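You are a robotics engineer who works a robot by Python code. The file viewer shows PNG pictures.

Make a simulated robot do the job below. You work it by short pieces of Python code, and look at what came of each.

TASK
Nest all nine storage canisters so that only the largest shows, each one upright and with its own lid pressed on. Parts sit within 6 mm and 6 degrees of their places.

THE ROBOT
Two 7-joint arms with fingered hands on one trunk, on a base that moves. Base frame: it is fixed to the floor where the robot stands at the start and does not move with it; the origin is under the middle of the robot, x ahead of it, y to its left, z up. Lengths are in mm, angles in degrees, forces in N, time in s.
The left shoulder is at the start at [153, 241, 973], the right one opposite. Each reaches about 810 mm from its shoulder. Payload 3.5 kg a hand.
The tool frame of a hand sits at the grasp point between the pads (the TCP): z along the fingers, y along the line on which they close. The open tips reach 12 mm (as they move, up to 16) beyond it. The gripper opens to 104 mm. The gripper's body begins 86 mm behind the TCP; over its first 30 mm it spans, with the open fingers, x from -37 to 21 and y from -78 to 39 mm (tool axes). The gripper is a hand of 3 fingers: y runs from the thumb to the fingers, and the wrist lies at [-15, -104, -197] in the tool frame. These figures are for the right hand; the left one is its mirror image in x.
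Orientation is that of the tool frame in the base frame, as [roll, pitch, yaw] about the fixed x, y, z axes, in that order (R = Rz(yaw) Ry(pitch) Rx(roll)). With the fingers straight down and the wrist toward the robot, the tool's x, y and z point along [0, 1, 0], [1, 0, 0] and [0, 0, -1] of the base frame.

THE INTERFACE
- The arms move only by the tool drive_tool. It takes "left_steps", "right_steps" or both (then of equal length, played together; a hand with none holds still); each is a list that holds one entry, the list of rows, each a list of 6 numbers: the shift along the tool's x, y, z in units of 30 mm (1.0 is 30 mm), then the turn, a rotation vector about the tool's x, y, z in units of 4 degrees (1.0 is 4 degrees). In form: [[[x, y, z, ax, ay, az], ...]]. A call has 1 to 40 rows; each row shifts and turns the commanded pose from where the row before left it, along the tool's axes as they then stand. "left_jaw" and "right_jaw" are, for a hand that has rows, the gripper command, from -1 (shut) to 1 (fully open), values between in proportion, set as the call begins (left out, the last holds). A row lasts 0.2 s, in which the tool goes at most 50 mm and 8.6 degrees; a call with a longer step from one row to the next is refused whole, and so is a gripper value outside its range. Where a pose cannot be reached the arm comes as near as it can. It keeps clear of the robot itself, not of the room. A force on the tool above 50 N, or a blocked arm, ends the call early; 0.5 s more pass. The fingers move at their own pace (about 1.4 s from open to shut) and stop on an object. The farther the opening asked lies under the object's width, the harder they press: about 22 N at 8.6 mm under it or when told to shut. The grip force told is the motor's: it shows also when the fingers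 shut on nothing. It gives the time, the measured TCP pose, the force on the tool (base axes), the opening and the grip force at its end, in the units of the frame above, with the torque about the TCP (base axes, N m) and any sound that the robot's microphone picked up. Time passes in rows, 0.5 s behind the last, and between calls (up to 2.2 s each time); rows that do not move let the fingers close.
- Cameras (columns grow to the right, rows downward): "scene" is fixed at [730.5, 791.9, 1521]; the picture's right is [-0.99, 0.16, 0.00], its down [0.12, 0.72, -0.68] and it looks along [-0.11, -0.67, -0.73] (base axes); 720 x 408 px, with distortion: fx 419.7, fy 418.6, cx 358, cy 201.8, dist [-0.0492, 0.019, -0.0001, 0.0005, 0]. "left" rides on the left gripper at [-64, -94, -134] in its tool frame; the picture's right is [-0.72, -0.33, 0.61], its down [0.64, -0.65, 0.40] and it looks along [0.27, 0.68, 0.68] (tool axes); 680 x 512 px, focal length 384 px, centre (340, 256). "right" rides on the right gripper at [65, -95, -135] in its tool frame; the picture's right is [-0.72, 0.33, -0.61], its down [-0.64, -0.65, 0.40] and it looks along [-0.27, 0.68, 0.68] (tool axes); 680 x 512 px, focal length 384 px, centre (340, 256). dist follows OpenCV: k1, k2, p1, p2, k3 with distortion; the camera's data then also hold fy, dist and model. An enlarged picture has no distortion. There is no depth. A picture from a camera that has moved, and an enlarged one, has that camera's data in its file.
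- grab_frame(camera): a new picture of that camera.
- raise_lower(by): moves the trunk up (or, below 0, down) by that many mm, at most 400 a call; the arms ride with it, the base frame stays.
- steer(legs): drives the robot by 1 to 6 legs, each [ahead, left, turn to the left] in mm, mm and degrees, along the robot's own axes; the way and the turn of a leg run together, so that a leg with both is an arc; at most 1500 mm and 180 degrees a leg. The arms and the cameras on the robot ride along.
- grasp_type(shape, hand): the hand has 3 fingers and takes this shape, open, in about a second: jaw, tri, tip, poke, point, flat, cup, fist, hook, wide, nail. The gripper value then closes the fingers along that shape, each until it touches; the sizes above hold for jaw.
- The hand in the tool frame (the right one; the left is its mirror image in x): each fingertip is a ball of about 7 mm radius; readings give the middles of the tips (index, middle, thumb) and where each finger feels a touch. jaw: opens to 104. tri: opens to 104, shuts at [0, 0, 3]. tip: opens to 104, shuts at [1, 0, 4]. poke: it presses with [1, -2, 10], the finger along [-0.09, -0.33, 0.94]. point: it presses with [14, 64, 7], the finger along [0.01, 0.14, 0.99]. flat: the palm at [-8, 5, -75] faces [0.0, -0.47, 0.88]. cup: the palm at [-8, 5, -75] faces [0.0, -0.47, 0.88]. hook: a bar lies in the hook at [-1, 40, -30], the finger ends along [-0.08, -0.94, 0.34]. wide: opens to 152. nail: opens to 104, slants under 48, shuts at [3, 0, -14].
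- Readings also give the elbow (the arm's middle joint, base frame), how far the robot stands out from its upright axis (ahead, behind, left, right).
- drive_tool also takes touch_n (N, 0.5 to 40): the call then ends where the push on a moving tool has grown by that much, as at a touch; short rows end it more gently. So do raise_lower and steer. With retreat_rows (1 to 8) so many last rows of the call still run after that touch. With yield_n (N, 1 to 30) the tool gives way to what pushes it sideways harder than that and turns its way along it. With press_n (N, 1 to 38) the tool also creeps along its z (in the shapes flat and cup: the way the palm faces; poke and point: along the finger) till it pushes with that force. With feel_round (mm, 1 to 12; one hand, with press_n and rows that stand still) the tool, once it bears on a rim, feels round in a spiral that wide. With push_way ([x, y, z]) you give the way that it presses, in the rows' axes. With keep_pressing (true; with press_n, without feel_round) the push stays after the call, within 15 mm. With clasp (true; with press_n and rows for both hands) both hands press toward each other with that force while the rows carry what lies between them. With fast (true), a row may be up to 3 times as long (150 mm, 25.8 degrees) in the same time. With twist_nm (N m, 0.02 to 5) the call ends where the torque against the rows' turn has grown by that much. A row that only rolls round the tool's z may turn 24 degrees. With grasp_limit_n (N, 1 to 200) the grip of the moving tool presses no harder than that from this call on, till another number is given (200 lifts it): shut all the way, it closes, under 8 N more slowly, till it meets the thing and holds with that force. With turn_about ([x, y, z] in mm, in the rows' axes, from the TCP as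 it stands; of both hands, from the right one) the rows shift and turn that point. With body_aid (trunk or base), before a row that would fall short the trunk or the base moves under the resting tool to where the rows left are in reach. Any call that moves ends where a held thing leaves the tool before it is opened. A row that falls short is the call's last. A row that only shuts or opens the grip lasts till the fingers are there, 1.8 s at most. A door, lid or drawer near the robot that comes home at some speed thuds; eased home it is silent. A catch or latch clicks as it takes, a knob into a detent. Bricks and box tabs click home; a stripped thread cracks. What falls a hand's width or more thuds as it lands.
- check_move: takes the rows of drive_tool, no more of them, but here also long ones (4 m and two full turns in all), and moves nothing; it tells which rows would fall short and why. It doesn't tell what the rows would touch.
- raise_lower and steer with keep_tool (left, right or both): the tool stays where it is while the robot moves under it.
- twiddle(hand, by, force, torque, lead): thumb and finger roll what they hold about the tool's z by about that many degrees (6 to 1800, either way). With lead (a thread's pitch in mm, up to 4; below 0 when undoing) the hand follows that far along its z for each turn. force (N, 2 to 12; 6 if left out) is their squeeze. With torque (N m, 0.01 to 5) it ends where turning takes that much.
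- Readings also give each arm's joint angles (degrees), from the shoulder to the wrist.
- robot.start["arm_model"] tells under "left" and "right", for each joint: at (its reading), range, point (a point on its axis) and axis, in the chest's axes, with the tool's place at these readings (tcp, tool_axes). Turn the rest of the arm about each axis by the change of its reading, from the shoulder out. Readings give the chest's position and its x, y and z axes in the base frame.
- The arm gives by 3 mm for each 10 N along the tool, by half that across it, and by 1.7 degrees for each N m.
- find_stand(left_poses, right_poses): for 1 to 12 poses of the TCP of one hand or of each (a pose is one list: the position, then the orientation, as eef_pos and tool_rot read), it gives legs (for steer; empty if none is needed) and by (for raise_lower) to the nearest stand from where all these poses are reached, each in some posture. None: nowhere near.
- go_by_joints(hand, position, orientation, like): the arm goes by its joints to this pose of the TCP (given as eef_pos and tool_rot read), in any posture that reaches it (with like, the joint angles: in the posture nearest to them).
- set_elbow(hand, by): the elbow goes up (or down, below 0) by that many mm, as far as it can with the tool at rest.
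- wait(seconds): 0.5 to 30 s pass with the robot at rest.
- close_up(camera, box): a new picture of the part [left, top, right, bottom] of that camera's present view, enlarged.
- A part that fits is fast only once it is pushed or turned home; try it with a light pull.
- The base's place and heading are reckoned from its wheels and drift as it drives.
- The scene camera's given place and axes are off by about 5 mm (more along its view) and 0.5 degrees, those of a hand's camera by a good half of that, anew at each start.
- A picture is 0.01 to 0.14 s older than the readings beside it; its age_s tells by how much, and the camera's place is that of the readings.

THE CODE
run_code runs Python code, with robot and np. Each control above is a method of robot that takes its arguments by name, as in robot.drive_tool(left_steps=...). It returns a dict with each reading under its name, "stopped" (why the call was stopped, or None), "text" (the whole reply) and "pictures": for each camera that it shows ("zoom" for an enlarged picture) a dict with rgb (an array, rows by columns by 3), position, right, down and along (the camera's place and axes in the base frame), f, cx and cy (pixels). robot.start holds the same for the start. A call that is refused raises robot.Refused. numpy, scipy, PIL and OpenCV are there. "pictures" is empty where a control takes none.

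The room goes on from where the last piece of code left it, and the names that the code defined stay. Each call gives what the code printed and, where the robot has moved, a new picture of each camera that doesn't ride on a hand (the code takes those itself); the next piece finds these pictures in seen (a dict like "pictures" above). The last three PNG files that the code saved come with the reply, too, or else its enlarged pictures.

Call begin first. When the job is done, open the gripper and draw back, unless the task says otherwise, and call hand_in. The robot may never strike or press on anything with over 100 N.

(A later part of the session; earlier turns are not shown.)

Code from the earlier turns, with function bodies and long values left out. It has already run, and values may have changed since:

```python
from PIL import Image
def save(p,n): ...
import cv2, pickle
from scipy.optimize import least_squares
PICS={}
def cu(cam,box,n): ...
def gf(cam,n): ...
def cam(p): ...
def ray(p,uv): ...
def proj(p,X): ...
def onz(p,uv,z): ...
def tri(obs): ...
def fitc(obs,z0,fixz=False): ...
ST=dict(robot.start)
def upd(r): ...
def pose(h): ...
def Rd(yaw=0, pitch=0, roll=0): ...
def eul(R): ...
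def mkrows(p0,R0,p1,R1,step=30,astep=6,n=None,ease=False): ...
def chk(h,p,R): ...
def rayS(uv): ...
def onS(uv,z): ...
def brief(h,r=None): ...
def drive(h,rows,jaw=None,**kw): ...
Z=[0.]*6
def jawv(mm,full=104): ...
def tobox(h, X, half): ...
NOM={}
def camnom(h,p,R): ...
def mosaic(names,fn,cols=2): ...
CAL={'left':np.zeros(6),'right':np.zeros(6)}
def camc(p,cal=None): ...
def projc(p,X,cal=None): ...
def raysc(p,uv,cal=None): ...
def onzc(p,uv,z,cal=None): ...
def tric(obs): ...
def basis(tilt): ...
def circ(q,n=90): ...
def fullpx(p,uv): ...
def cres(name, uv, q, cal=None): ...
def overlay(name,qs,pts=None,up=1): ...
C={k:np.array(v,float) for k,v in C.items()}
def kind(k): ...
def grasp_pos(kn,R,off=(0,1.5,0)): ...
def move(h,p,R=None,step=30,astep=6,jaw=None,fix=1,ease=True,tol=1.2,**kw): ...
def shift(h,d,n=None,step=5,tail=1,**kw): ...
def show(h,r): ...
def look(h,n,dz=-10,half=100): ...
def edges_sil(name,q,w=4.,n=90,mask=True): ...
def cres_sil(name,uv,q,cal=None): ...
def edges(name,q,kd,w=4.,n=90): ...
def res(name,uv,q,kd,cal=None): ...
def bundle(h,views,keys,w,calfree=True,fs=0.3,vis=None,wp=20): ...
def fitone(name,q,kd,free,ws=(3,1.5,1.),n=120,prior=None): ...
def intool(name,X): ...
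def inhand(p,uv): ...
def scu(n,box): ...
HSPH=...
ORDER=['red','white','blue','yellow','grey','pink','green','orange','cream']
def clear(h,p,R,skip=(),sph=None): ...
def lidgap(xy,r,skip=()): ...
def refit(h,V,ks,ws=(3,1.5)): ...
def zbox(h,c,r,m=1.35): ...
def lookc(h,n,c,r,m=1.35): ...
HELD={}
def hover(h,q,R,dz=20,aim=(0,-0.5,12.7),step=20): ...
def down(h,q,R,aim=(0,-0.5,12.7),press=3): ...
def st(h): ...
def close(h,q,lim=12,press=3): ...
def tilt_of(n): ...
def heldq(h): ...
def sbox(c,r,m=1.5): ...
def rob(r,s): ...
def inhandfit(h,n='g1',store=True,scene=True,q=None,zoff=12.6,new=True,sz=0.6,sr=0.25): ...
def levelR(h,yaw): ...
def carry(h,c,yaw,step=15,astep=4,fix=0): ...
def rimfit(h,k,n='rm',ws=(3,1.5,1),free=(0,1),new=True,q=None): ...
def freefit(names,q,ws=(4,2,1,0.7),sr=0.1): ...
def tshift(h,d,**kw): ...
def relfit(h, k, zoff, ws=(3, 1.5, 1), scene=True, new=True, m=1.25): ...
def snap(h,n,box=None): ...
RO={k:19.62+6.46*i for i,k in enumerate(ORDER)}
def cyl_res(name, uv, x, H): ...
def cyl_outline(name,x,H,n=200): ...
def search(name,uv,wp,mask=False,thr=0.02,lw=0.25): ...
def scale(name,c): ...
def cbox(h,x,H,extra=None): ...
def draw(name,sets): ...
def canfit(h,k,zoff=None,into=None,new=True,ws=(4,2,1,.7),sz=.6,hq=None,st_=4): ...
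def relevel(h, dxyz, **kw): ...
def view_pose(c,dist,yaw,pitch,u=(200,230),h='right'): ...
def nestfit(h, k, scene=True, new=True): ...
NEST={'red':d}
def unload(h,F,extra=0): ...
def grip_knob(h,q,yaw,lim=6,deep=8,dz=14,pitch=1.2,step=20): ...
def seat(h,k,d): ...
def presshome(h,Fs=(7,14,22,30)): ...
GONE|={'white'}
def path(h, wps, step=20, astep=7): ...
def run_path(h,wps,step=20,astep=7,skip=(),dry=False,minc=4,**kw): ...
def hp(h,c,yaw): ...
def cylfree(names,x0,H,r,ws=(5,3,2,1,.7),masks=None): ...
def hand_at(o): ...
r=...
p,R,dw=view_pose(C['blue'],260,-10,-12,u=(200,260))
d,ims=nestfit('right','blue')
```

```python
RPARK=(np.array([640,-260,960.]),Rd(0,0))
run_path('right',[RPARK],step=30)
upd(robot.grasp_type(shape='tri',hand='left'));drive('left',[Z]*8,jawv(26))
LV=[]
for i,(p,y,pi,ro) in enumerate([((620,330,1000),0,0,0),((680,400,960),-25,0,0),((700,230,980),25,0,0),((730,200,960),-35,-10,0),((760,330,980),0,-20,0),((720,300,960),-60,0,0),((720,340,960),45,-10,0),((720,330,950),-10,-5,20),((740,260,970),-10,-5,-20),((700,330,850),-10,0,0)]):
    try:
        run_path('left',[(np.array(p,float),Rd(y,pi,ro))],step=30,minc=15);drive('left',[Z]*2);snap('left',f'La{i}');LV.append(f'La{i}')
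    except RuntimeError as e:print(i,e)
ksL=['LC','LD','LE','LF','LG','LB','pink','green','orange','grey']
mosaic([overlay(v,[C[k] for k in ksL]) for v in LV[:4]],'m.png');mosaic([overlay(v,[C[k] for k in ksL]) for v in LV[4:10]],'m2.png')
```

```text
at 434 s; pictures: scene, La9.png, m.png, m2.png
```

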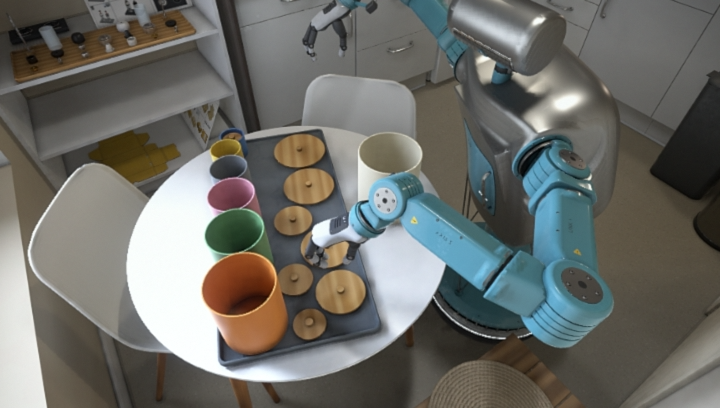

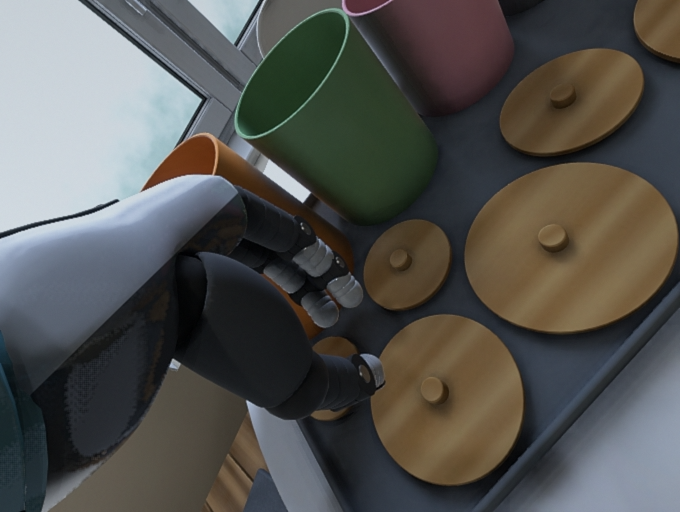

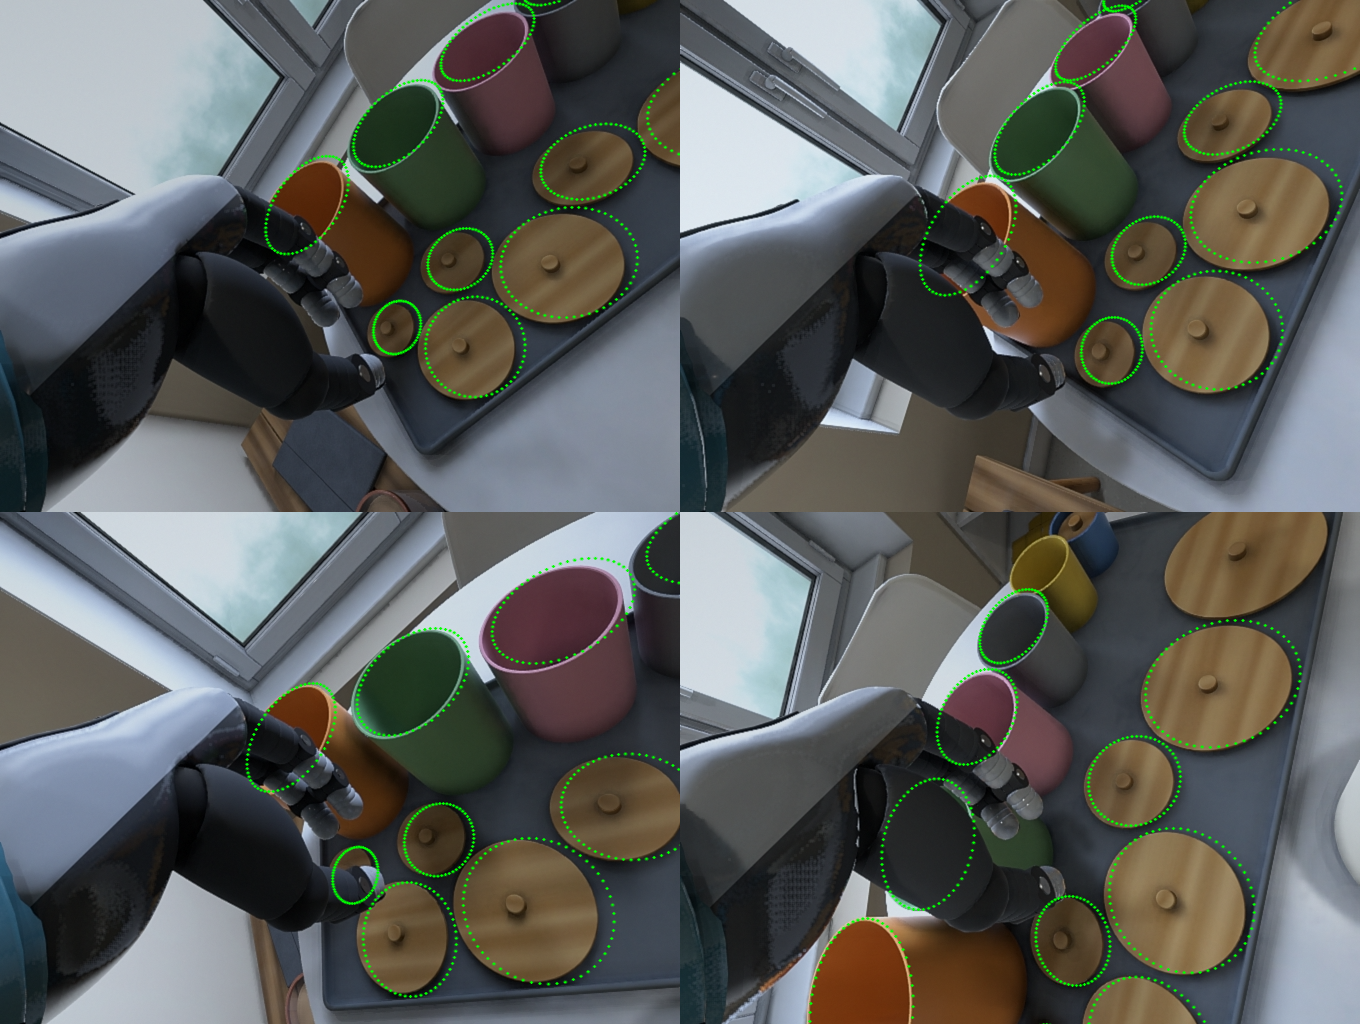

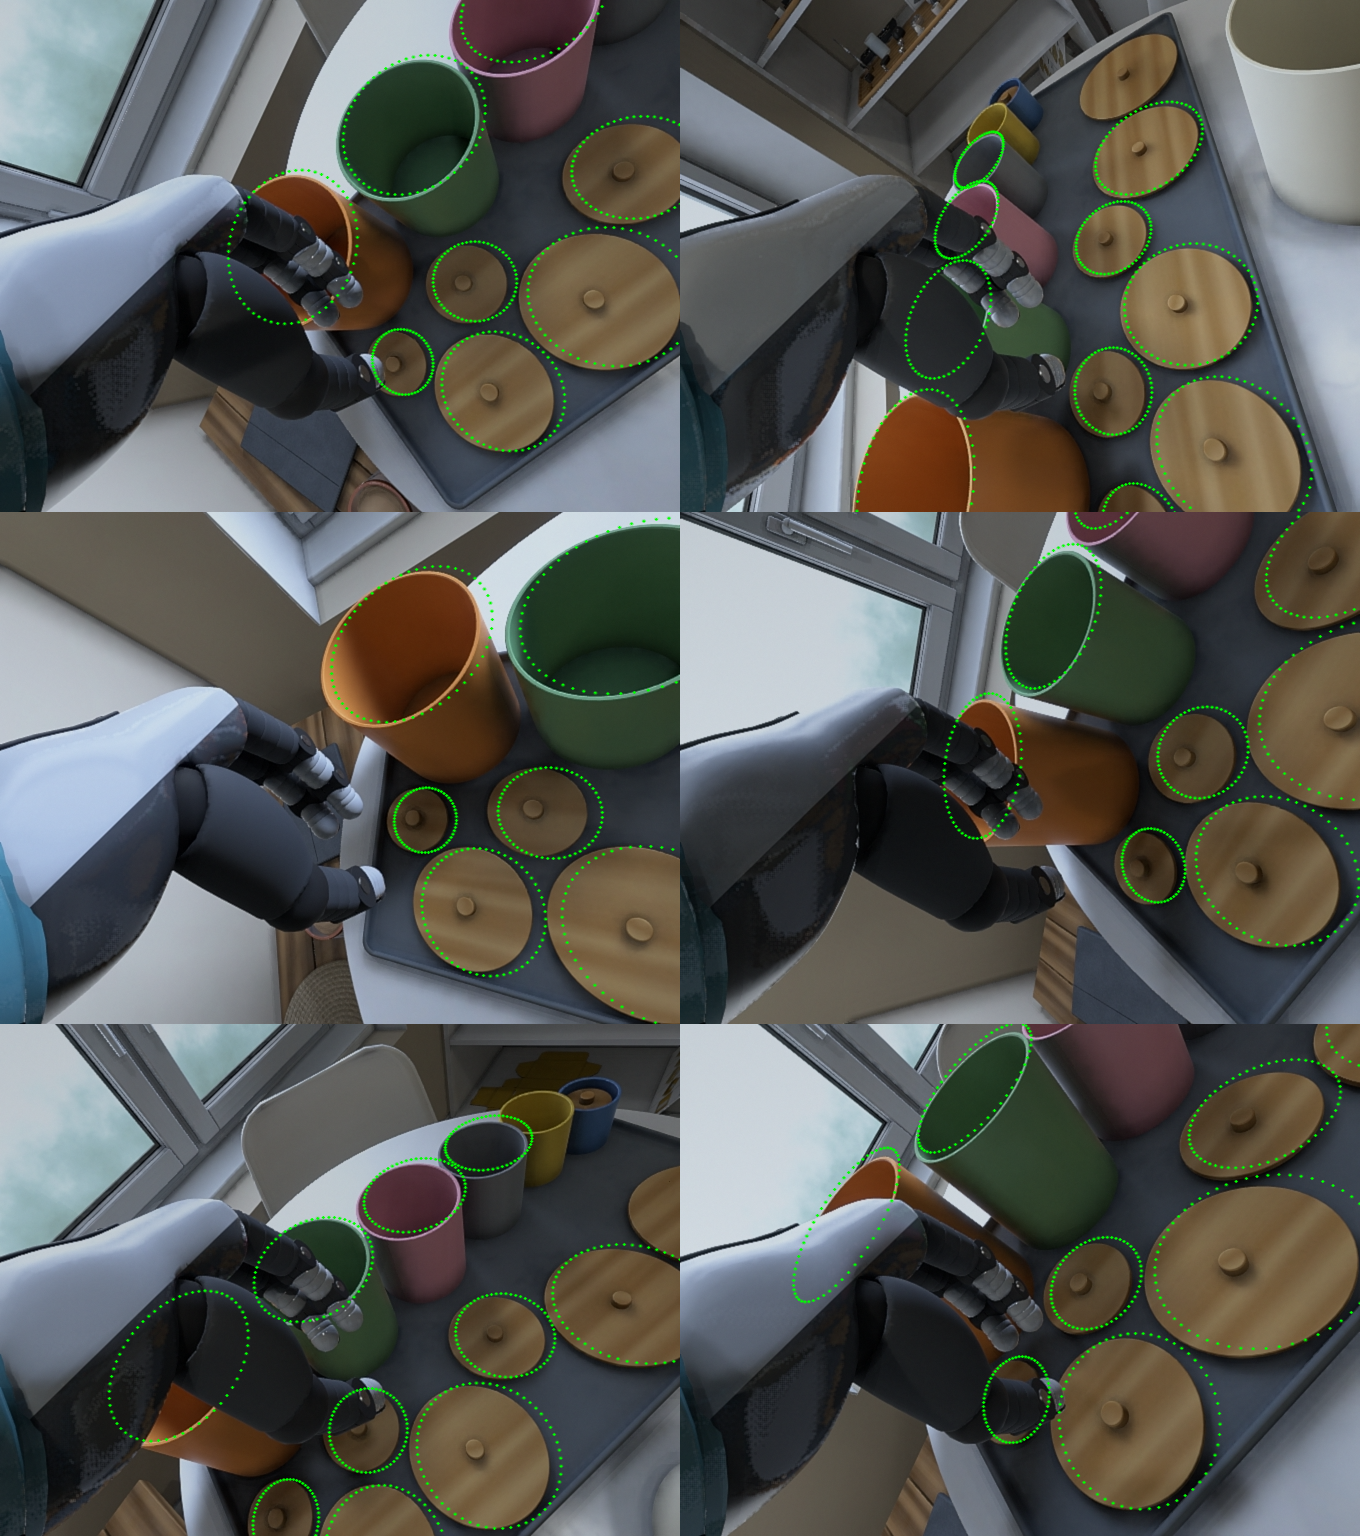

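```python
KL={'LC':[('La0',(577,165)),('La1',(540,122)),('La2',(609,290)),('La3',(443,269)),('La4',(624,169)),('La5',(426,239)),('La8',(494,309)),('La9',(562,95))],
'LB':[('La1',(641,30)),('La3',(527,172)),('La5',(458,148)),('La8',(621,274))],
'LD':[('La0',(549,263)),('La1',(566,208)),('La2',(515,391)),('La3',(485,387)),('La4',(594,299)),('La5',(496,302)),('La6',(639,416)),('La7',(658,205)),('La8',(474,424)),('La9',(552,236))],
'LE':[('La0',(448,259)),('La1',(455,252)),('La2',(425,323)),('La3',(380,428)),('La4',(463,283)),('La5',(420,391)),('La6',(533,296)),('La7',(503,245)),('La9',(399,258))],
'LF':[('La0',(459,346)),('La1',(516,328)),('La2',(394,421)),('La4',(489,392)),('La5',(534,449)),('La6',(465,394)),('La7',(566,360)),('La9',(432,389))],
'LG':[('La0',(386,328)),('La1',(419,352)),('La4',(393,364)),('La6',(412,305)),('La7',(457,356))]}
kk=list(KL)
def f(x):
    r=[]
    for i,k in enumerate(kk):
        for n,uv in KL[k]:r.append(projc(n,np.r_[x[6+2*i:8+2*i],x[-1]],x[:6])[0]-uv)
    return np.r_[np.concatenate(r),x[:6]/np.array([4,4,4,.5,.5,.5])]
s=least_squares(f,np.r_[np.zeros(6),np.concatenate([C[k][:2] for k in kk]),754],loss='soft_l1');print(s.x,np.std(s.fun))
CAL['left']=s.x[:6].copy();Cold={k:v.copy() for k,v in C.items()}
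for i,k in enumerate(kk):C[k][:2]=s.x[6+2*i:8+2*i]
for w in(4,2.5,1.5):E,pv=bundle('left',LV,ksL,w)
print(pv)
for k in ksL:print(k,C[k],C[k]-Cold[k])
mosaic([overlay(v,[C[k] for k in ksL]) for v in (LV[2],LV[3],LV[4],LV[6])],'m.png')
```

```text
[  0.58  -0.43  -9.11  -0.16  -0.24   0.3  779.9  126.2  732.89  13.69 709.62 216.61 788.25 292.95 694.28 338.35 765.69 402.41 751.83] 0.7961982744540667
cal [ 2.08 -2.12 -8.63 -0.03 -0.14 -0.05] med 0.12372182837635493
cal [ 2.12 -2.15 -8.74 -0.01 -0.14 -0.06] med 0.128716573981988
cal [ 2.09 -2.15 -8.74 -0.01 -0.14 -0.06] med 0.12421398551159807
[[ 0.29 -0.35  0.27 -0.03 -0.02  0.03]
 [ 0.18 -0.03 -0.43 -0.04  0.01  0.08]
 [ 0.08  0.29 -0.2   0.04 -0.01 -0.03]
 [-0.04  0.36  0.21  0.07 -0.04 -0.03]
 [-0.37 -0.1   0.29 -0.    0.08 -0.03]
 [ 0.27  0.22  0.22 -0.05  0.01 -0.03]
 [ 0.03  0.08  0.09  0.03  0.04 -0.04]
 [-0.14 -0.22 -0.15 -0.01 -0.01 -0.  ]
 [ 0.01 -0.26 -0.35  0.   -0.07  0.02]
 [-0.26 -0.02 -0.11 -0.01 -0.01  0.03]]
LC [779.   125.67 743.11  46.03] [-0.69  1.96 -1.83  0.29]
LD [708.41 216.75 743.6   58.97] [-1.59  3.75 -1.1   0.47]
LE [787.01 292.58 743.37  39.64] [ 1.01  3.58 -1.33  0.44]
LF [693.74 337.88 743.79  52.52] [-0.26  3.88 -0.91  0.52]
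LG [765.2  401.26 743.53  33.18] [ 0.2   4.26 -1.17  0.38]
LB [730.82  14.27 743.34  65.42] [-2.05  0.89 -1.56  0.46]
pink [903.77 122.45 855.69  49.45] [ 0.51  2.   -1.    0.54]
green [889.28 243.25 873.62  55.91] [ 3.28  0.25 -1.08  0.31]
orange [873.5  378.08 891.9   62.24] [ 2.5   5.08 -0.8   0.24]
grey [917.86  13.51 837.33  42.87] [-0.73  0.43 -1.27  0.09]
at 434 s; pictures: m.png
```

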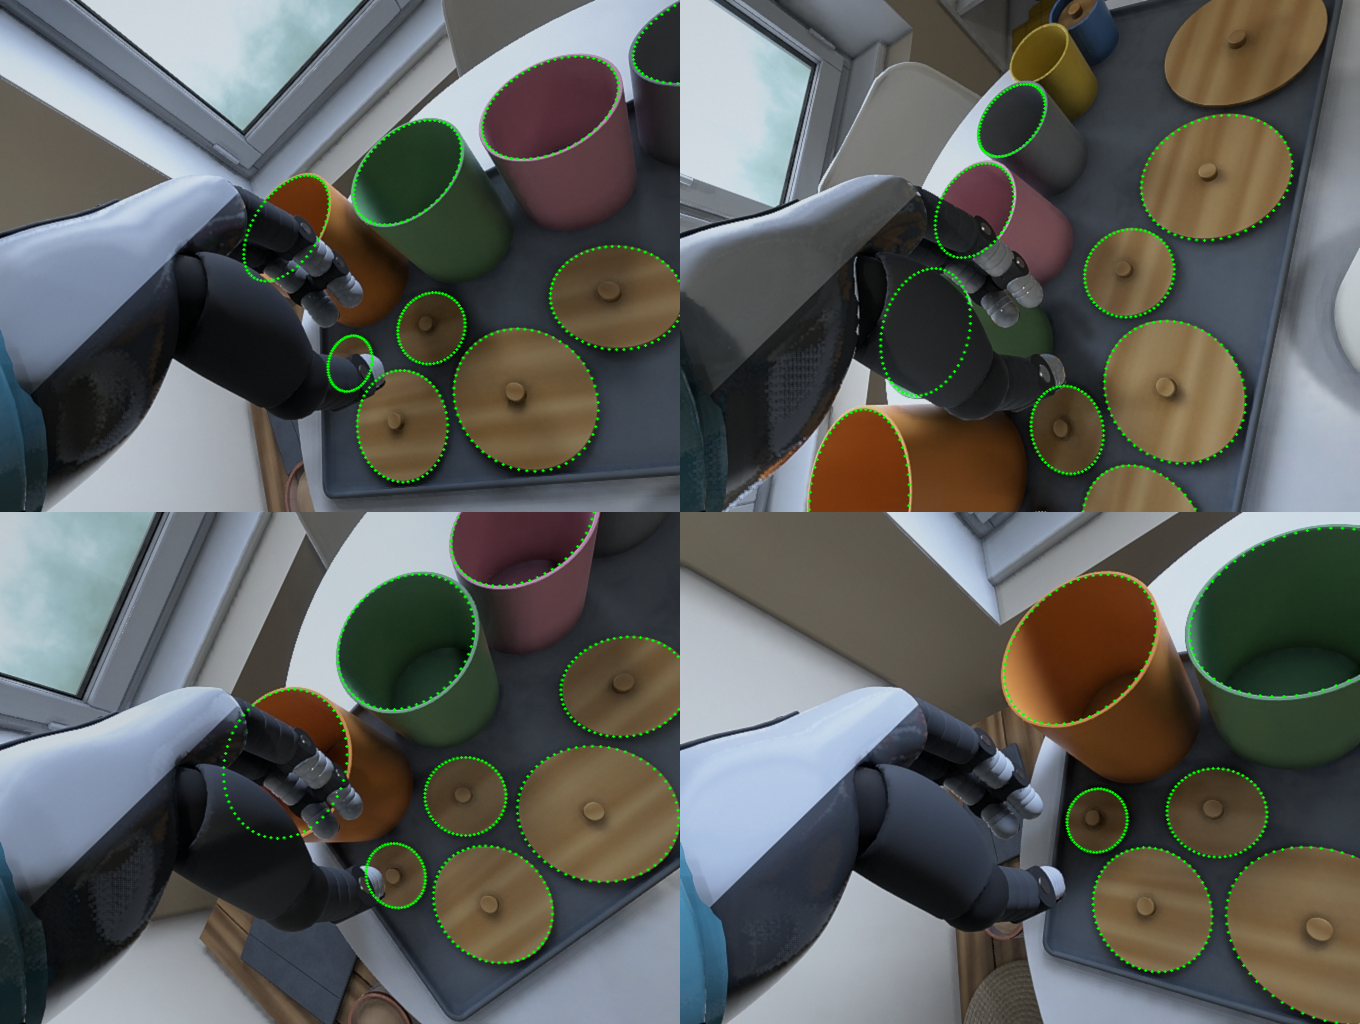

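```python
p,R=pose('left')
# shift along tool z, the weakly seen direction, by half of the height difference
dz=np.array([0,0,-1.0]);CAL['left'][:3]+=NOM['left'][1]@dz
E,pv=bundle('left',LV,ksL,1.5,calfree=False)
for k in ksL:print(k,C[k])
LIDOF=dict(zip(ORDER,['Ltiny','Lsmall','LG','LE','LC','LF','LD','LB','LA']))
for k,l in LIDOF.items():C[l][3]=RO[k];C[l][2]=744.6
for i,k in enumerate(ORDER[:8]):C[k][2]=766.9+17.93*i;C[k][3]=16.62+6.48*i
snap('left','t1',tobox('left',p,80))
im=np.asarray(PICS['t1']['rgb']).astype('uint8').copy();p,R=PICS['t1']['tool']
for t in ST['left_fingertips']:
    X=p+R@np.array(t)
    for cal,col in((np.zeros(6),(255,0,0)),(None,(0,255,0))):
        u=projc('t1',X,cal)[0];o,Rc=camc('t1',cal);cv2.circle(im,(int(u[0]),int(u[1])),int(7*PICS['t1']['f']/((X-o)@Rc[2])),col,1)
Image.fromarray(im).save('t1.png');print(ST['left_fingertips'])
def tipgap(h,c,R,o,skip):
    # least gap of the open tips to other lids
    T=np.array([[8.7,o/2+7,0],[-8.7,o/2+7,0],[0,-o/2-8,0]]);P=np.array(c[:3])+T@R.T
    return round(min(np.linalg.norm(P[:,:2]-C[k][:2],axis=1).min()-7.5-C[k][3] for k in C if k[0]=='L' and k not in GONE and k not in skip),1)
for l in('LG','LE','LC'):
    o=2*C[l][3]+8
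    for y in range(-90,91,15):
        R=Rd(y,1);print(l,y,tipgap('left',C[l],R,o,[l]),clear('left',C[l][:3]+[0,0,3],R,[],hand_at(o)))
print([onS(uv,745) for uv in[(380,328),(220,364)]])
```

```text
cal [ 1.47 -2.55 -9.42 -0.01 -0.14 -0.06] med 0.1195369657164448
LC [779.32 125.48 743.51  46.11]
LD [708.63 216.7  744.01  59.07]
LE [787.35 292.62 743.81  39.7 ]
LF [693.91 337.99 744.18  52.62]
LG [765.48 401.46 743.97  33.22]
LB [731.15  13.77 743.49  65.6 ]
pink [904.17 122.31 856.24  49.44]
green [889.57 243.25 874.34  55.93]
orange [873.84 378.23 892.62  62.31]
grey [918.35  13.2  837.75  42.84]
[[-9.4, 20.3, 4.2], [9.0, 19.7, 4.2], [0.4, -20.6, 2.4]]
LG -90 6.5 {'orange': 4.7}
LG -75 17.4 {'orange': 6.8}
LG -60 20.7 {'orange': -0.5}
LG -45 25.5 {'orange': -10.0}
LG -30 32.5 {'orange': -10.1}
LG -15 20.8 {'orange': -10.0}
LG 0 9.6 {'orange': -10.0}
LG 15 -0.1 {'orange': -10.0}
LG 30 -6.6 {'orange': -2.7}
LG 45 -8.1 {'orange': 8.6}
LG 60 -4.2 {'orange': 14.8}
LG 75 4.0 {'green': 8.6, 'orange': 13.4}
LG 90 14.6 {'green': -4.9, 'orange': -11.0}
LE -90 8.8 {'green': 15.7, 'orange': -28.6}
LE -75 20.2 {'green': 8.8, 'orange': -10.3}
LE -60 8.5 {'green': -4.8, 'orange': 7.6}
LE -45 -1.3 {'green': -10.0, 'orange': 14.0}
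LE -30 -6.3 {'green': -10.0, 'orange': 16.0}
LE -15 -4.8 {'green': -9.8, 'orange': 18.1}
LE 0 2.7 {'green': -6.1, 'orange': 5.2}
LE 15 3.4 {'green': 3.2, 'orange': -6.9}
LE 30 -4.7 {'green': 16.0, 'orange': -10.0}
LE 45 -7.5 {'green': 24.0, 'orange': -10.0}
LE 60 -3.9 {'green': 22.7, 'orange': -7.7}
LE 75 4.9 {'pink': 21.0, 'green': -0.6, 'orange': -2.4}
LE 90 16.7 {'pink': 12.7, 'green': -25.2, 'orange': 7.9}
LC -90 -4.4 {'green': 12.6}
LC -75 0.4 {}
LC -60 -6.9 {}
LC -45 -7.0 {'pink': 18.7}
LC -30 0.0 {'pink': 5.8, 'cream': 17.0}
LC -15 12.0 {'pink': -1.1, 'cream': 23.2}
LC 0 26.3 {'pink': 0.6, 'cream': 22.1}
LC 15 24.8 {'pink': 4.3, 'cream': 17.8}
LC 30 10.7 {'pink': 11.2, 'cream': 24.9}
LC 45 -0.9 {'pink': 23.1}
LC 60 -7.4 {}
LC 75 -7.0 {}
LC 90 0.2 {'grey': 19.8}
[array([625.69, 426.29, 745.  ]), array([935.51, 449.65, 745.  ])]
at 434 s; pictures: t1.png
```

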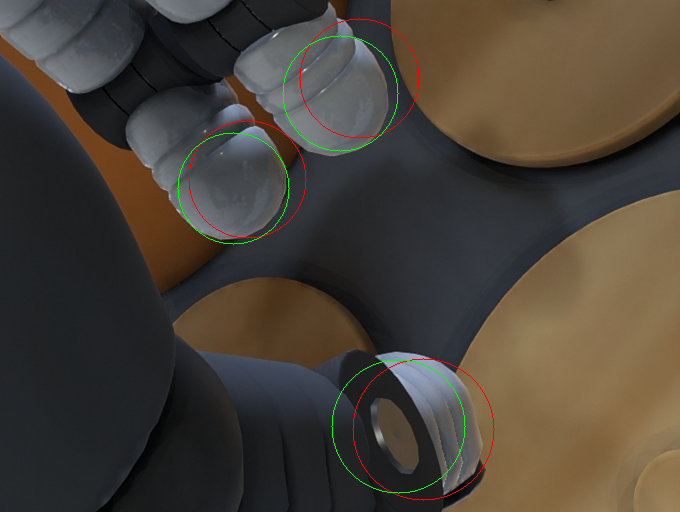

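```python
Image.fromarray(np.asarray(PICS['La2']['rgb']).astype('uint8')).save('t1.png')
print('tray near/left outer',onzc('La2',[(326,497),(500,488),(675,477),(324,400),(324,350)],748))
print(onzc('La5',[(487,14),(540,200),(640,470)],748),onzc('La3',[(648,5),(600,260),(560,505)],748))
def tray_in(P):
    # distance inside the tray's near and left rims (inner foot)
    a=np.array([668,-225.]);b=np.array([628,425.]);n=np.array([b[1]-a[1],a[0]-b[0]]);n/=np.linalg.norm(n)
    d1=(P[...,:2]-a)@n-9;t=(b-a)/np.linalg.norm(b-a);d2=-(P[...,:2]-b)@t-7
    return np.minimum(d1,d2)
def tipgap(h,c,R,o,skip):
    T=np.array([[8.7,o/2+7,0],[-8.7,o/2+7,0],[0,-o/2-8,0]]);P=np.array(c[:3])+T@R.T
    g=min(np.linalg.norm(P[:,:2]-C[k][:2],axis=1).min()-7.5-C[k][3] for k in C if k[0]=='L' and k not in GONE and k not in skip)
    return round(min(g,tray_in(P).min()-7.5),1)
def spots(l,h,xs,ys,yaws,top=8):
    r=C[l][3];o=2*r+8;S=hand_at(o);best=[]
    for x in xs:
        for y in ys:
            g=min(lidgap((x,y),r,[l]),tray_in(np.array([x,y]))-r)
            if g<3:continue
            for yw in yaws:
                R=Rd(yw,1);c=np.array([x,y,744.6]);t=tipgap(h,c,R,o,[l]);cl=min(list(clear(h,c+[0,0,3],R,[],S).values())+[25])
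                best.append((round(min(g+2,t+2,cl),1),x,y,yw,round(g,1),t,cl))
    best.sort(reverse=True)
    for b in best[:top]:print(l,[float(v) for v in b])
spots('LG','right',range(680,880,4),range(-120,160,4),range(-60,76,15))
spots('LE','right',range(680,880,4),range(-120,160,4),range(-60,76,15))
```

```text
tray near/left outer [[626.99 430.03 748.  ]
 [637.56 245.76 748.  ]
 [645.39 128.56 748.  ]
 [725.43 436.62 748.  ]
 [786.73 439.02 748.  ]]
[[ 676.2  -209.21  748.  ]
 [ 657.41  116.54  748.  ]
 [ 631.06  346.66  748.  ]] [[ 676.96 -161.33  748.  ]
 [ 656.17   84.06  748.  ]
 [ 636.25  274.84  748.  ]]
LG [12.8, 844.0, -72.0, -60.0, 11.7, 29.8, 12.8]
LG [12.8, 840.0, -64.0, -60.0, 12.8, 22.7, 12.8]
LG [12.5, 840.0, -68.0, -60.0, 10.5, 24.4, 15.4]
LG [12.4, 836.0, -60.0, -60.0, 12.0, 17.4, 12.4]
LG [12.4, 832.0, -56.0, -60.0, 11.5, 12.2, 12.4]
LG [11.7, 844.0, -68.0, -60.0, 13.9, 28.0, 11.7]
LG [11.7, 844.0, -76.0, -60.0, 9.7, 31.7, 14.1]
LG [11.6, 848.0, -84.0, -60.0, 9.6, 38.4, 12.6]
LE [10.2, 840.0, -60.0, -60.0, 8.7, 16.1, 10.2]
LE [10.0, 836.0, -56.0, -60.0, 8.1, 11.0, 10.0]
LE [9.6, 844.0, -64.0, -60.0, 9.6, 21.3, 9.6]
LE [9.4, 844.0, -68.0, -60.0, 7.4, 22.8, 11.0]
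LE [8.7, 848.0, -76.0, -60.0, 6.7, 29.8, 10.0]
LE [8.5, 848.0, -72.0, -60.0, 8.1, 28.0, 8.5]
LE [8.3, 840.0, -64.0, -60.0, 6.3, 17.5, 12.8]
LE [8.1, 844.0, -60.0, -60.0, 11.9, 19.9, 8.1]
at 434 s; pictures: t1.png
```

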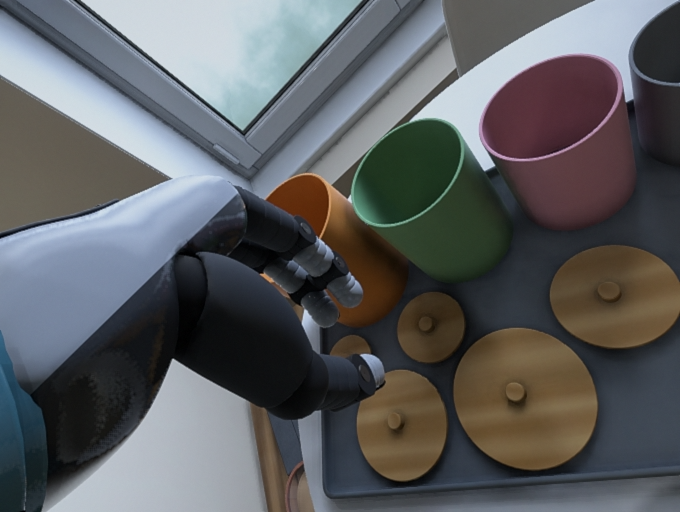

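```python
NSPH=np.vstack([np.array([(2,20,-14,7.5),(2,37,-17,10),(3,45,-28,10),(4,52,-39,11),(8,42,-56,11),(12,28,-75,13),(-10,42,-45,11),(-10,30,-72,13),(2,-21,-15,7.5),(2,-44,-20,10),(1,-44,-35,12),(0,-42,-50,15),(0,-35,-68,19)],float),HSPH[17:]])
SPH={'left':HSPH,'right':HSPH}
_clear=clear
def clear(h,p,R,skip=(),sph=None):return _clear(h,p,R,skip,SPH[h] if sph is None else sph)
AIMN=np.array([-2.5,0,-5.5])
for nm,c in(('G',C['LG']),('E',C['LE']),('spot',[836,-57,744.6]),('spot2',[828,-50,744.6])):
    for y in(-90,-80,-70,-60,-50,-40,30,45,60):
        R=Rd(y,0);p=np.array(c[:3])-R@AIMN;cl=clear('left',p,R,[],NSPH)
        if min(list(cl.values())+[25])>0:print(nm,y,cl,chk('left',p,R)['text'].split('\n')[0][:130])
```

```text
G -90 {'orange': 1.8} every row is in reach
G -80 {'orange': 3.1} every row is in reach
G -70 {'orange': 4.5} every row is in reach
G -60 {'orange': 0.9} every row is in reach
G 30 {'orange': 2.9} every row is in reach
G 45 {'orange': 11.6} every row is in reach
G 60 {'orange': 16.6} every row is in reach
E -60 {'green': 3.5, 'orange': 4.9} every row is in reach
E -50 {'green': 0.9, 'orange': 11.0} every row is in reach
spot -80 {'yellow': 20.8, 'grey': 1.6} left hand would fall short: row 10 (row 10: the arm is stretched; short by 43.0 mm and 7.0 degrees; no clear posture reaches the l
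spot -70 {'yellow': 22.0, 'grey': 8.6} left hand would fall short: row 10 (row 10: the arm is stretched; short by 27.0 mm and 4.0 degrees; the last pose is in reach with
spot -60 {'yellow': 15.8, 'grey': 15.9} left hand would fall short: row 10 (row 10: the arm is stretched; short by 11.0 mm and 1.0 degrees; the last pose is in reach with
spot -50 {'yellow': 10.9, 'grey': 17.2} every row is in reach
spot -40 {'yellow': 7.8, 'grey': 18.2} every row is in reach
spot 30 {'yellow': 21.6, 'grey': 1.8} left hand would fall short: row 10 (row 10: joint 2 at its end (1 is at the shoulder); short by 39.0 mm and 4.0 degrees; no clear 
spot 60 {'grey': 4.2} left hand would fall short: row 9, 10 (row 9: joint 2 at its end (1 is at the shoulder); short by 37.0 mm and 6.0 degrees; no clea
spot2 -90 {'grey': 0.5} left hand would fall short: row 9, 10 (row 9: the arm is stretched; short by 7.0 mm and 1.0 degrees; no clear posture reaches the 
spot2 -80 {'grey': 7.2} left hand would fall short: row 10 (row 10: the arm is stretched; short by 31.0 mm and 5.0 degrees; no clear posture reaches the l
spot2 -70 {'grey': 14.4} left hand would fall short: row 10 (row 10: the arm is stretched; short by 15.0 mm and 2.0 degrees; the last pose is in reach with
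spot2 -60 {'yellow': 23.6, 'grey': 18.8} every row is in reach
spot2 -50 {'yellow': 19.4, 'grey': 19.8} every row is in reach
spot2 -40 {'yellow': 16.6, 'grey': 20.9} every row is in reach
spot2 30 {'grey': 2.3} left hand would fall short: row 10 (row 10: joint 2 at its end (1 is at the shoulder); short by 29.0 mm and 3.0 degrees; no clear 
spot2 45 {'grey': 2.7} left hand would fall short: row 9, 10 (row 9: joint 2 at its end (1 is at the shoulder); short by 9.0 mm and 1.0 degrees; no clear
spot2 60 {'grey': 9.2} left hand would fall short: row 9, 10 (row 9: joint 2 at its end (1 is at the shoulder); short by 29.0 mm and 5.0 degrees; no clea
at 434 s; pictures: scene
```

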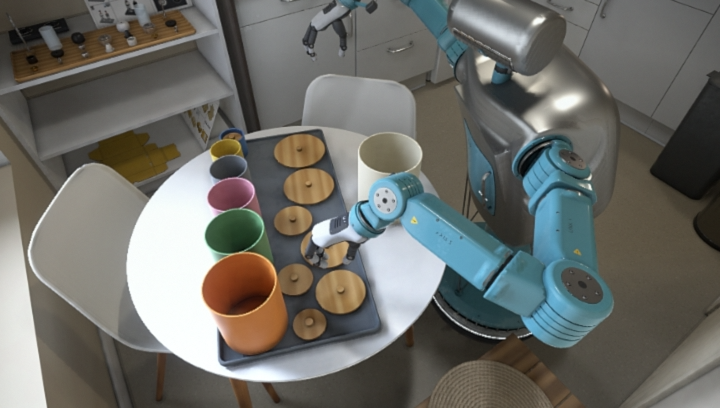

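```python
upd(robot.grasp_type(shape='nail',hand='left'));drive('left',[Z]*8,jawv(27));st('left');SPH['left']=NSPH
def nail_pick(h,q,yaw,lim=5,dz=18):
    sx=-1 if h=='left' else 1;aim=np.array([2.5*sx,-0.3,-5.5]);R=Rd(yaw,0)
    q,i0=hover(h,q,R,dz=dz,aim=aim,step=12)
    p0,R0=PICS['h0']['tool'];d=q[:3]-R0@aim-p0
    shift(h,[d[0],d[1],d[2]+6],step=4,tail=1)
    lookc(h,'h1',q,q[3],1.15);q1,uv,e=fitone('h1',q,'lid',[0,1],ws=(2,1));p0,R0=PICS['h1']['tool'];d=q1[:3]-R0@aim-p0;print('  second look',d,round(e,3))
    if np.linalg.norm(d[:2])>0.8:shift(h,[d[0]*.8,d[1]*.8,0],n=1,tail=0)
    r=shift(h,[0,0,d[2]+1],step=2,tail=0,touch_n=3)
    r=drive(h,[Z]*7,press_n=2.5);st(h)
    look(h,'t1',dz=5,half=70)
    r=drive(h,[Z]*10,-1,grasp_limit_n=lim,press_n=2);st(h)
    look(h,'t2',dz=5,half=70)
    p,R=pose(h);HELD[h]=dict(off=np.array([2.5*sx,-0.5,-5.5]),n=R.T@[0,0,1.],r=q[3])
    return q
R=Rd(42,0)
run_path('left',[(np.array([745,390,830.]),R),(C['LG'][:3]+[0,0,45],R)],step=20)
q=nail_pick('left',C['LG'],42)
shift('left',[0,0,7],step=2,tail=2);st('left')
ims=inhandfit('left',zoff=-5.3,sz=1.5,sr=.1);mosaic(['t1','t2']+ims,'m.png')
```

```text
[698.7 328.2 849.8] [180.    0.2  80.1] F [-0.9, 0.2, -0.1] mF [0.02, -0.08, -0.11] T [0.0, -0.01, -0.02] open 26.6 gf 0.0 stop None
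    left_fingertips: [[-2.4, 21.1, -13.3], [8.9, -3.9, -46.5], [-2.4, -21.6, -14.8]]
rows 13 {'orange': 8.2} every row is in reach
seen [765.2  400.24 744.6   32.54] 53 0.048 shift [-0.29 -1.22]
  second look [ 1.58 -0.03 -6.7 ] 0.02
  [764.8 403.8 737.3] [179.8   0.2 132.2] F [-1.1, 0.2, 3.1] mF [-0.47, 0.21, 2.22] T [-0.02, 0.0, 0.0] open 27.7 gf 0.1 stop None
    left_fingertips: [[-1.8, 21.0, -13.6], [8.9, -3.9, -46.5], [-1.5, -20.8, -15.3]] | left_touch: [[-5.9, 17.4, -7.3], -, [-2.1, -21.1, -7.3]]
  [764.6 403.8 737.6] [179.6   0.1 132.2] F [-0.4, 0.7, 3.4] mF [-0.05, 0.17, 2.21] T [0.03, -0.05, 0.03] open 10.9 gf 5.2 stop None
    left_fingertips: [[-2.9, 12.2, -13.8], [8.8, -3.5, -56.0], [-2.9, -14.9, -14.6]] | left_touch: [[-2.9, 8.5, -9.8], -, [-2.2, -8.9, -14.0]]
  [763.2 403.4 744.4] [179.8   0.  132.3] F [0.5, -1.3, -0.9] mF [-0.02, -0.12, 0.09] T [-0.01, -0.02, 0.02] open 10.1 gf 4.9 stop None
    left_fingertips: [[-4.0, 11.5, -12.9], [8.8, -3.5, -56.0], [-3.1, -13.6, -14.9]] | left_touch: [[-2.3, 7.5, -12.4], -, [-1.9, -8.3, -12.1]]
held [764.1  398.76 751.88  32.51  -2.32   1.79] [76, 76] 0.023 off [-3.04 -3.19 -7.66] sc [ 0.33 -1.17  0.56]
at 451 s; pictures: scene, g1.png, g1s.png, m.png
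```

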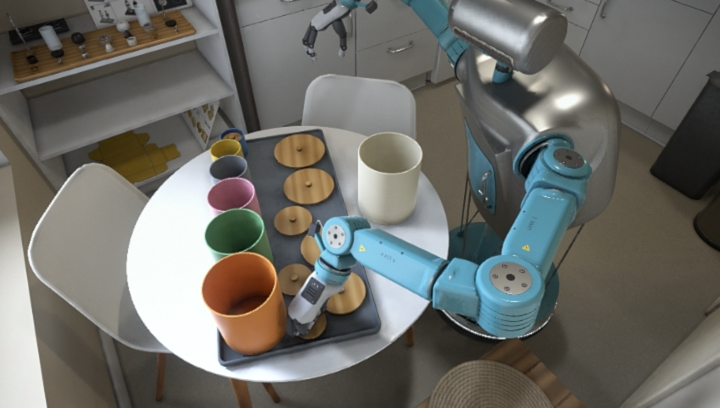

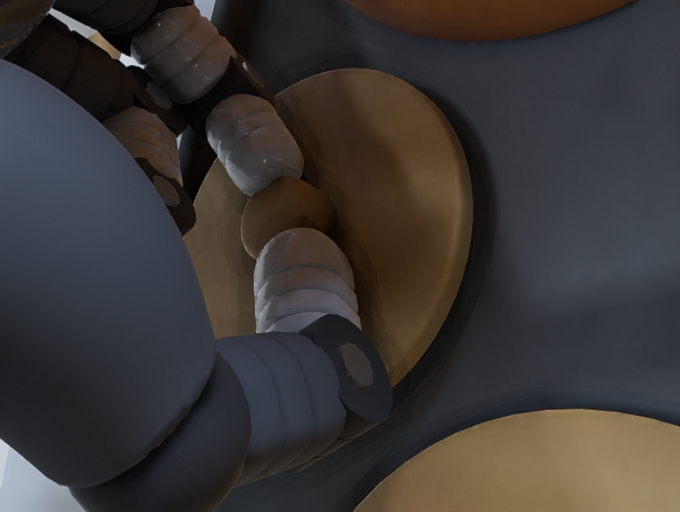

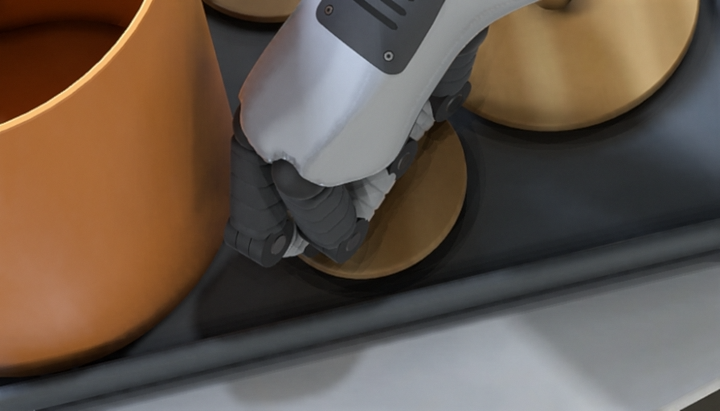

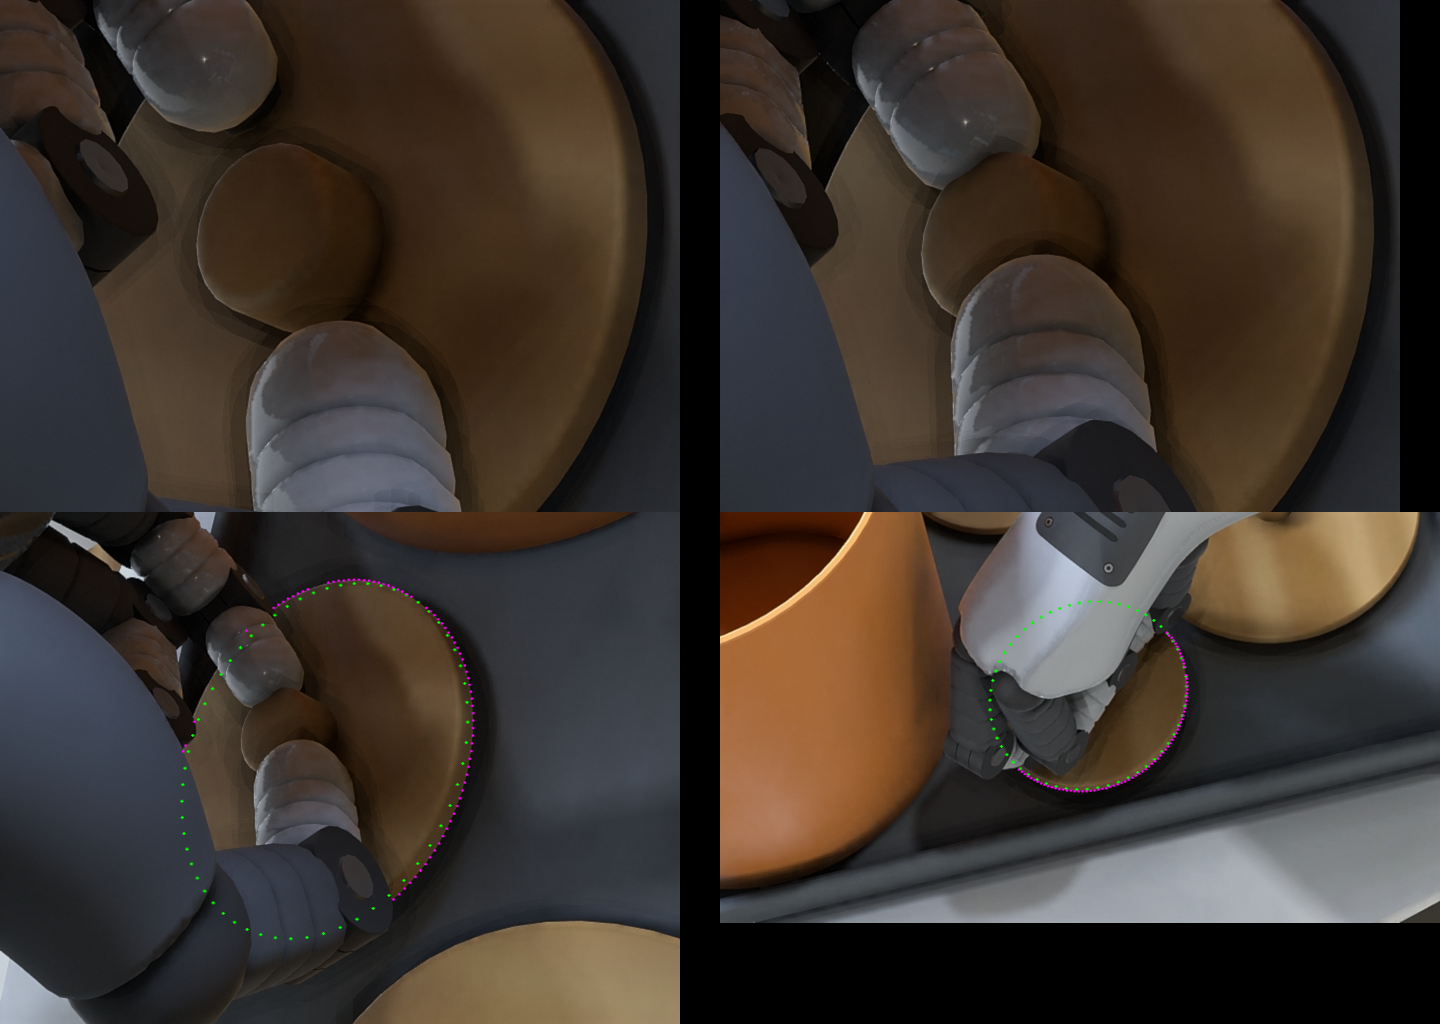

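```python
HELD['left']['off']=np.array([-3,-1.5,-5.8]);HELD['left']['n']=np.array([0,0,-1.])
def armclear(h):
    p,R=pose(h);w=p+R@np.array([15 if h=='left' else -15,-104,-197]);e=np.array(ST[h+'_elbow']);P=w+np.linspace(0,1,20)[:,None]*(e-w)
    k='cream';dr=np.maximum(0,np.linalg.norm(P[:,:2]-C[k][:2],axis=1)-72);dz=np.maximum(0,P[:,2]-C[k][2]);print('  forearm axis to cream',np.hypot(dr,dz).min().round(),'elbow',e)
W=[hp('left',c,y) for c,y in[((758,396,772),42),((725,370,774),25),((715,320,774),-20),((740,230,774),-48),((778,110,774),-50)]]
run_path('left',W,step=22,astep=7);st('left');armclear('left')
```

```text
rows 23 {'orange': 11.3} every row is in reach
  [781.7 110.4 767.4] [179.8  -0.1  40.1] F [0.4, -0.7, -0.5] mF [-0.02, -0.12, 0.09] T [0.0, -0.03, -0.03] open 10.1 gf 3.4 stop None
    left_fingertips: [[-2.9, 11.5, -13.5], [9.0, -3.0, -54.0], [-3.6, -15.5, -14.5]] | left_touch: [[-2.2, 6.4, -13.4], -, [-1.8, -9.0, -13.6]]
  forearm axis to cream 143.0 elbow [549.5 413.3 990.9]
at 456 s; pictures: scene
```

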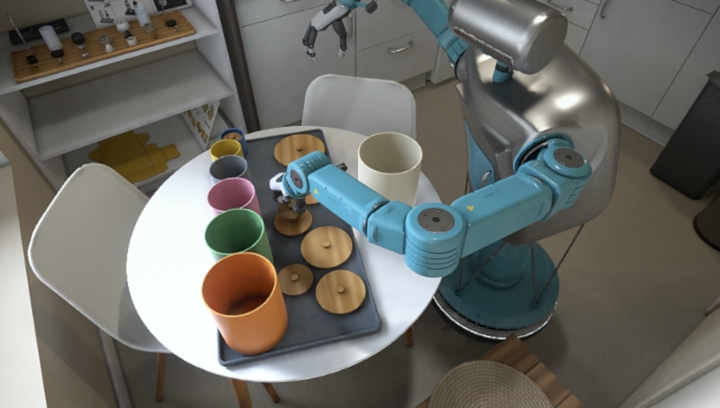

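```python
W=[hp('left',c,y) for c,y in[((803,20,774),-50),((832,-55,772),-48),((832,-55,753),-48)]]
run_path('left',W,step=18,astep=7);st('left');armclear('left')
r=shift('left',[0,0,-12],step=2,touch_n=2,tail=0);st('left')
r=drive('left',[Z]*6,jawv(28));st('left');HELD.pop('left',None)
r=shift('left',[0,0,30],step=6,tail=1)
if r['stopped']:r=shift('left',[0,0,30],step=6,tail=1)
lookc('left','t1',[832,-55,744.6],33,1.4);q,uv,e=fitone('t1',[832,-55,744.6,RO['blue']],'lid',[0,1],ws=(5,2,1));print(q,e);C['LG']=q
LPARK=(np.array([640,400,980.]),Rd(0,0))
run_path('left',[(np.array([800,-20,880.]),Rd(-45)),(np.array([740,200,930.]),Rd(-30)),LPARK],step=30)
```

```text
rows 14 {'grey': 18.8, 'yellow': 12.8} every row is in reach
  [833.8 -54.7 748.3] [-180.     0.2   41.6] F [0.0, -0.9, 0.1] mF [-0.02, -0.12, 0.09] T [-0.03, 0.02, 0.02] open 10.0 gf 3.5 stop None
    left_fingertips: [[-2.9, 11.5, -13.5], [9.0, -3.0, -54.0], [-3.6, -15.5, -14.5]] | left_touch: [[-1.4, 7.2, -12.2], -, [-1.6, -9.2, -14.4]]
  forearm axis to cream 51.0 elbow [553.6 199.5 959.3]
  [835.9 -55.4 737.7] [-180.     0.2   41.6] F [0.0, 0.1, 1.0] mF [-0.02, -0.12, 0.09] T [-0.01, -0.03, 0.0] open 10.1 gf 3.0 stop stopped in row 6 (left hand): the force on the tool changed by as much as was asked; the commanded pose now lies on the row's line, as far along as the tool got
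    left_fingertips: [[-2.6, 10.9, -13.5], [9.0, -3.0, -54.0], [-3.6, -15.5, -14.5]] | left_touch: [[-2.7, 7.5, -11.7], -, [-2.0, -9.0, -14.1]] | stopped in row 6 (left hand): the force on the tool changed by as much as was asked; the commanded pose now lies on the row's line, as far along as the tool got
  [835.8 -55.4 737.9] [-180.     0.1   41.6] F [-0.3, -0.9, 0.8] mF [-0.05, -0.11, 0.63] T [-0.03, -0.05, -0.03] open 27.9 gf 0.1 stop None
    left_fingertips: [[-2.0, 21.1, -14.1], [9.1, -3.6, -47.1], [-1.9, -22.5, -14.3]] | left_touch: [[-6.1, 16.6, -6.3], -, -]
[832.68 -53.6  744.6   32.54] 0.02088829719089655
rows 23 {'yellow': 12.6, 'grey': 22.8} every row is in reach
at 470 s; pictures: scene, t1.png
```

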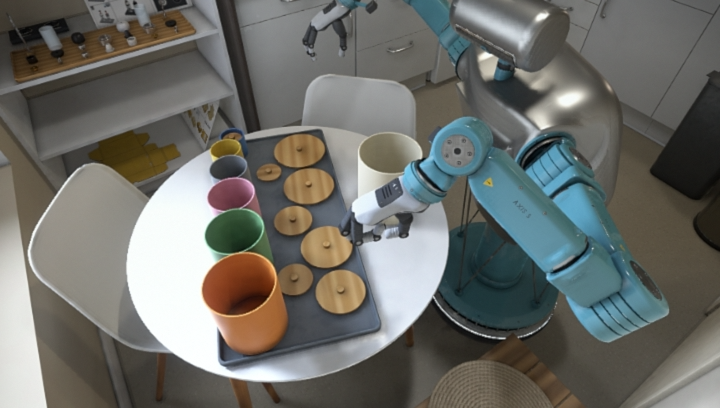

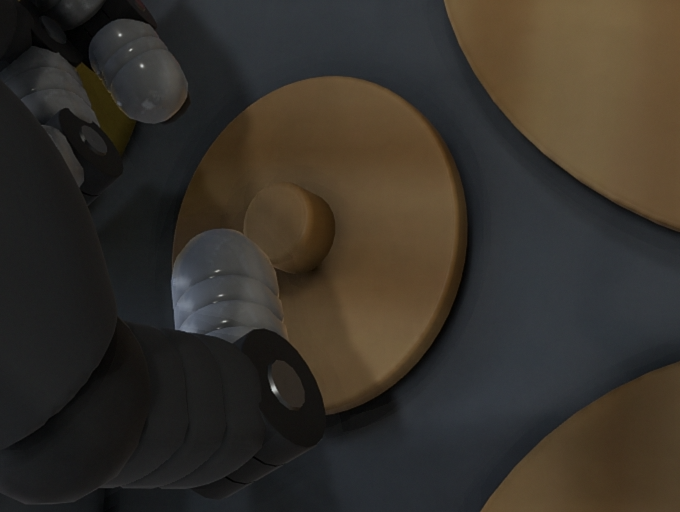

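```python
run_path('left',[(np.array([640,440,1000.]),Rd(10))],step=30)
scu('s3b',[320,120,470,235]);PICS['s3']['hand']='scene'
a=PICS['s3']['rgb'].astype(float);b=PICS['s3b']['rgb'].astype(float)
mosaic(['s3b',np.clip(128+(a-b),0,255)],'m.png')
for n in('s3','s3b'):
    q,uv,e=fitone(n,[541,105,907,68.5],'rim',[0,1,2],ws=(6,3,1.5));print(n,q,len(uv),e)
```

```text
s3 [544.73  94.88 902.07  68.5 ] 117 0.09871250986069004
s3b [544.77  94.96 902.19  68.5 ] 119 0.21403888398309268
at 471 s; pictures: scene, s3b.png, m.png
```

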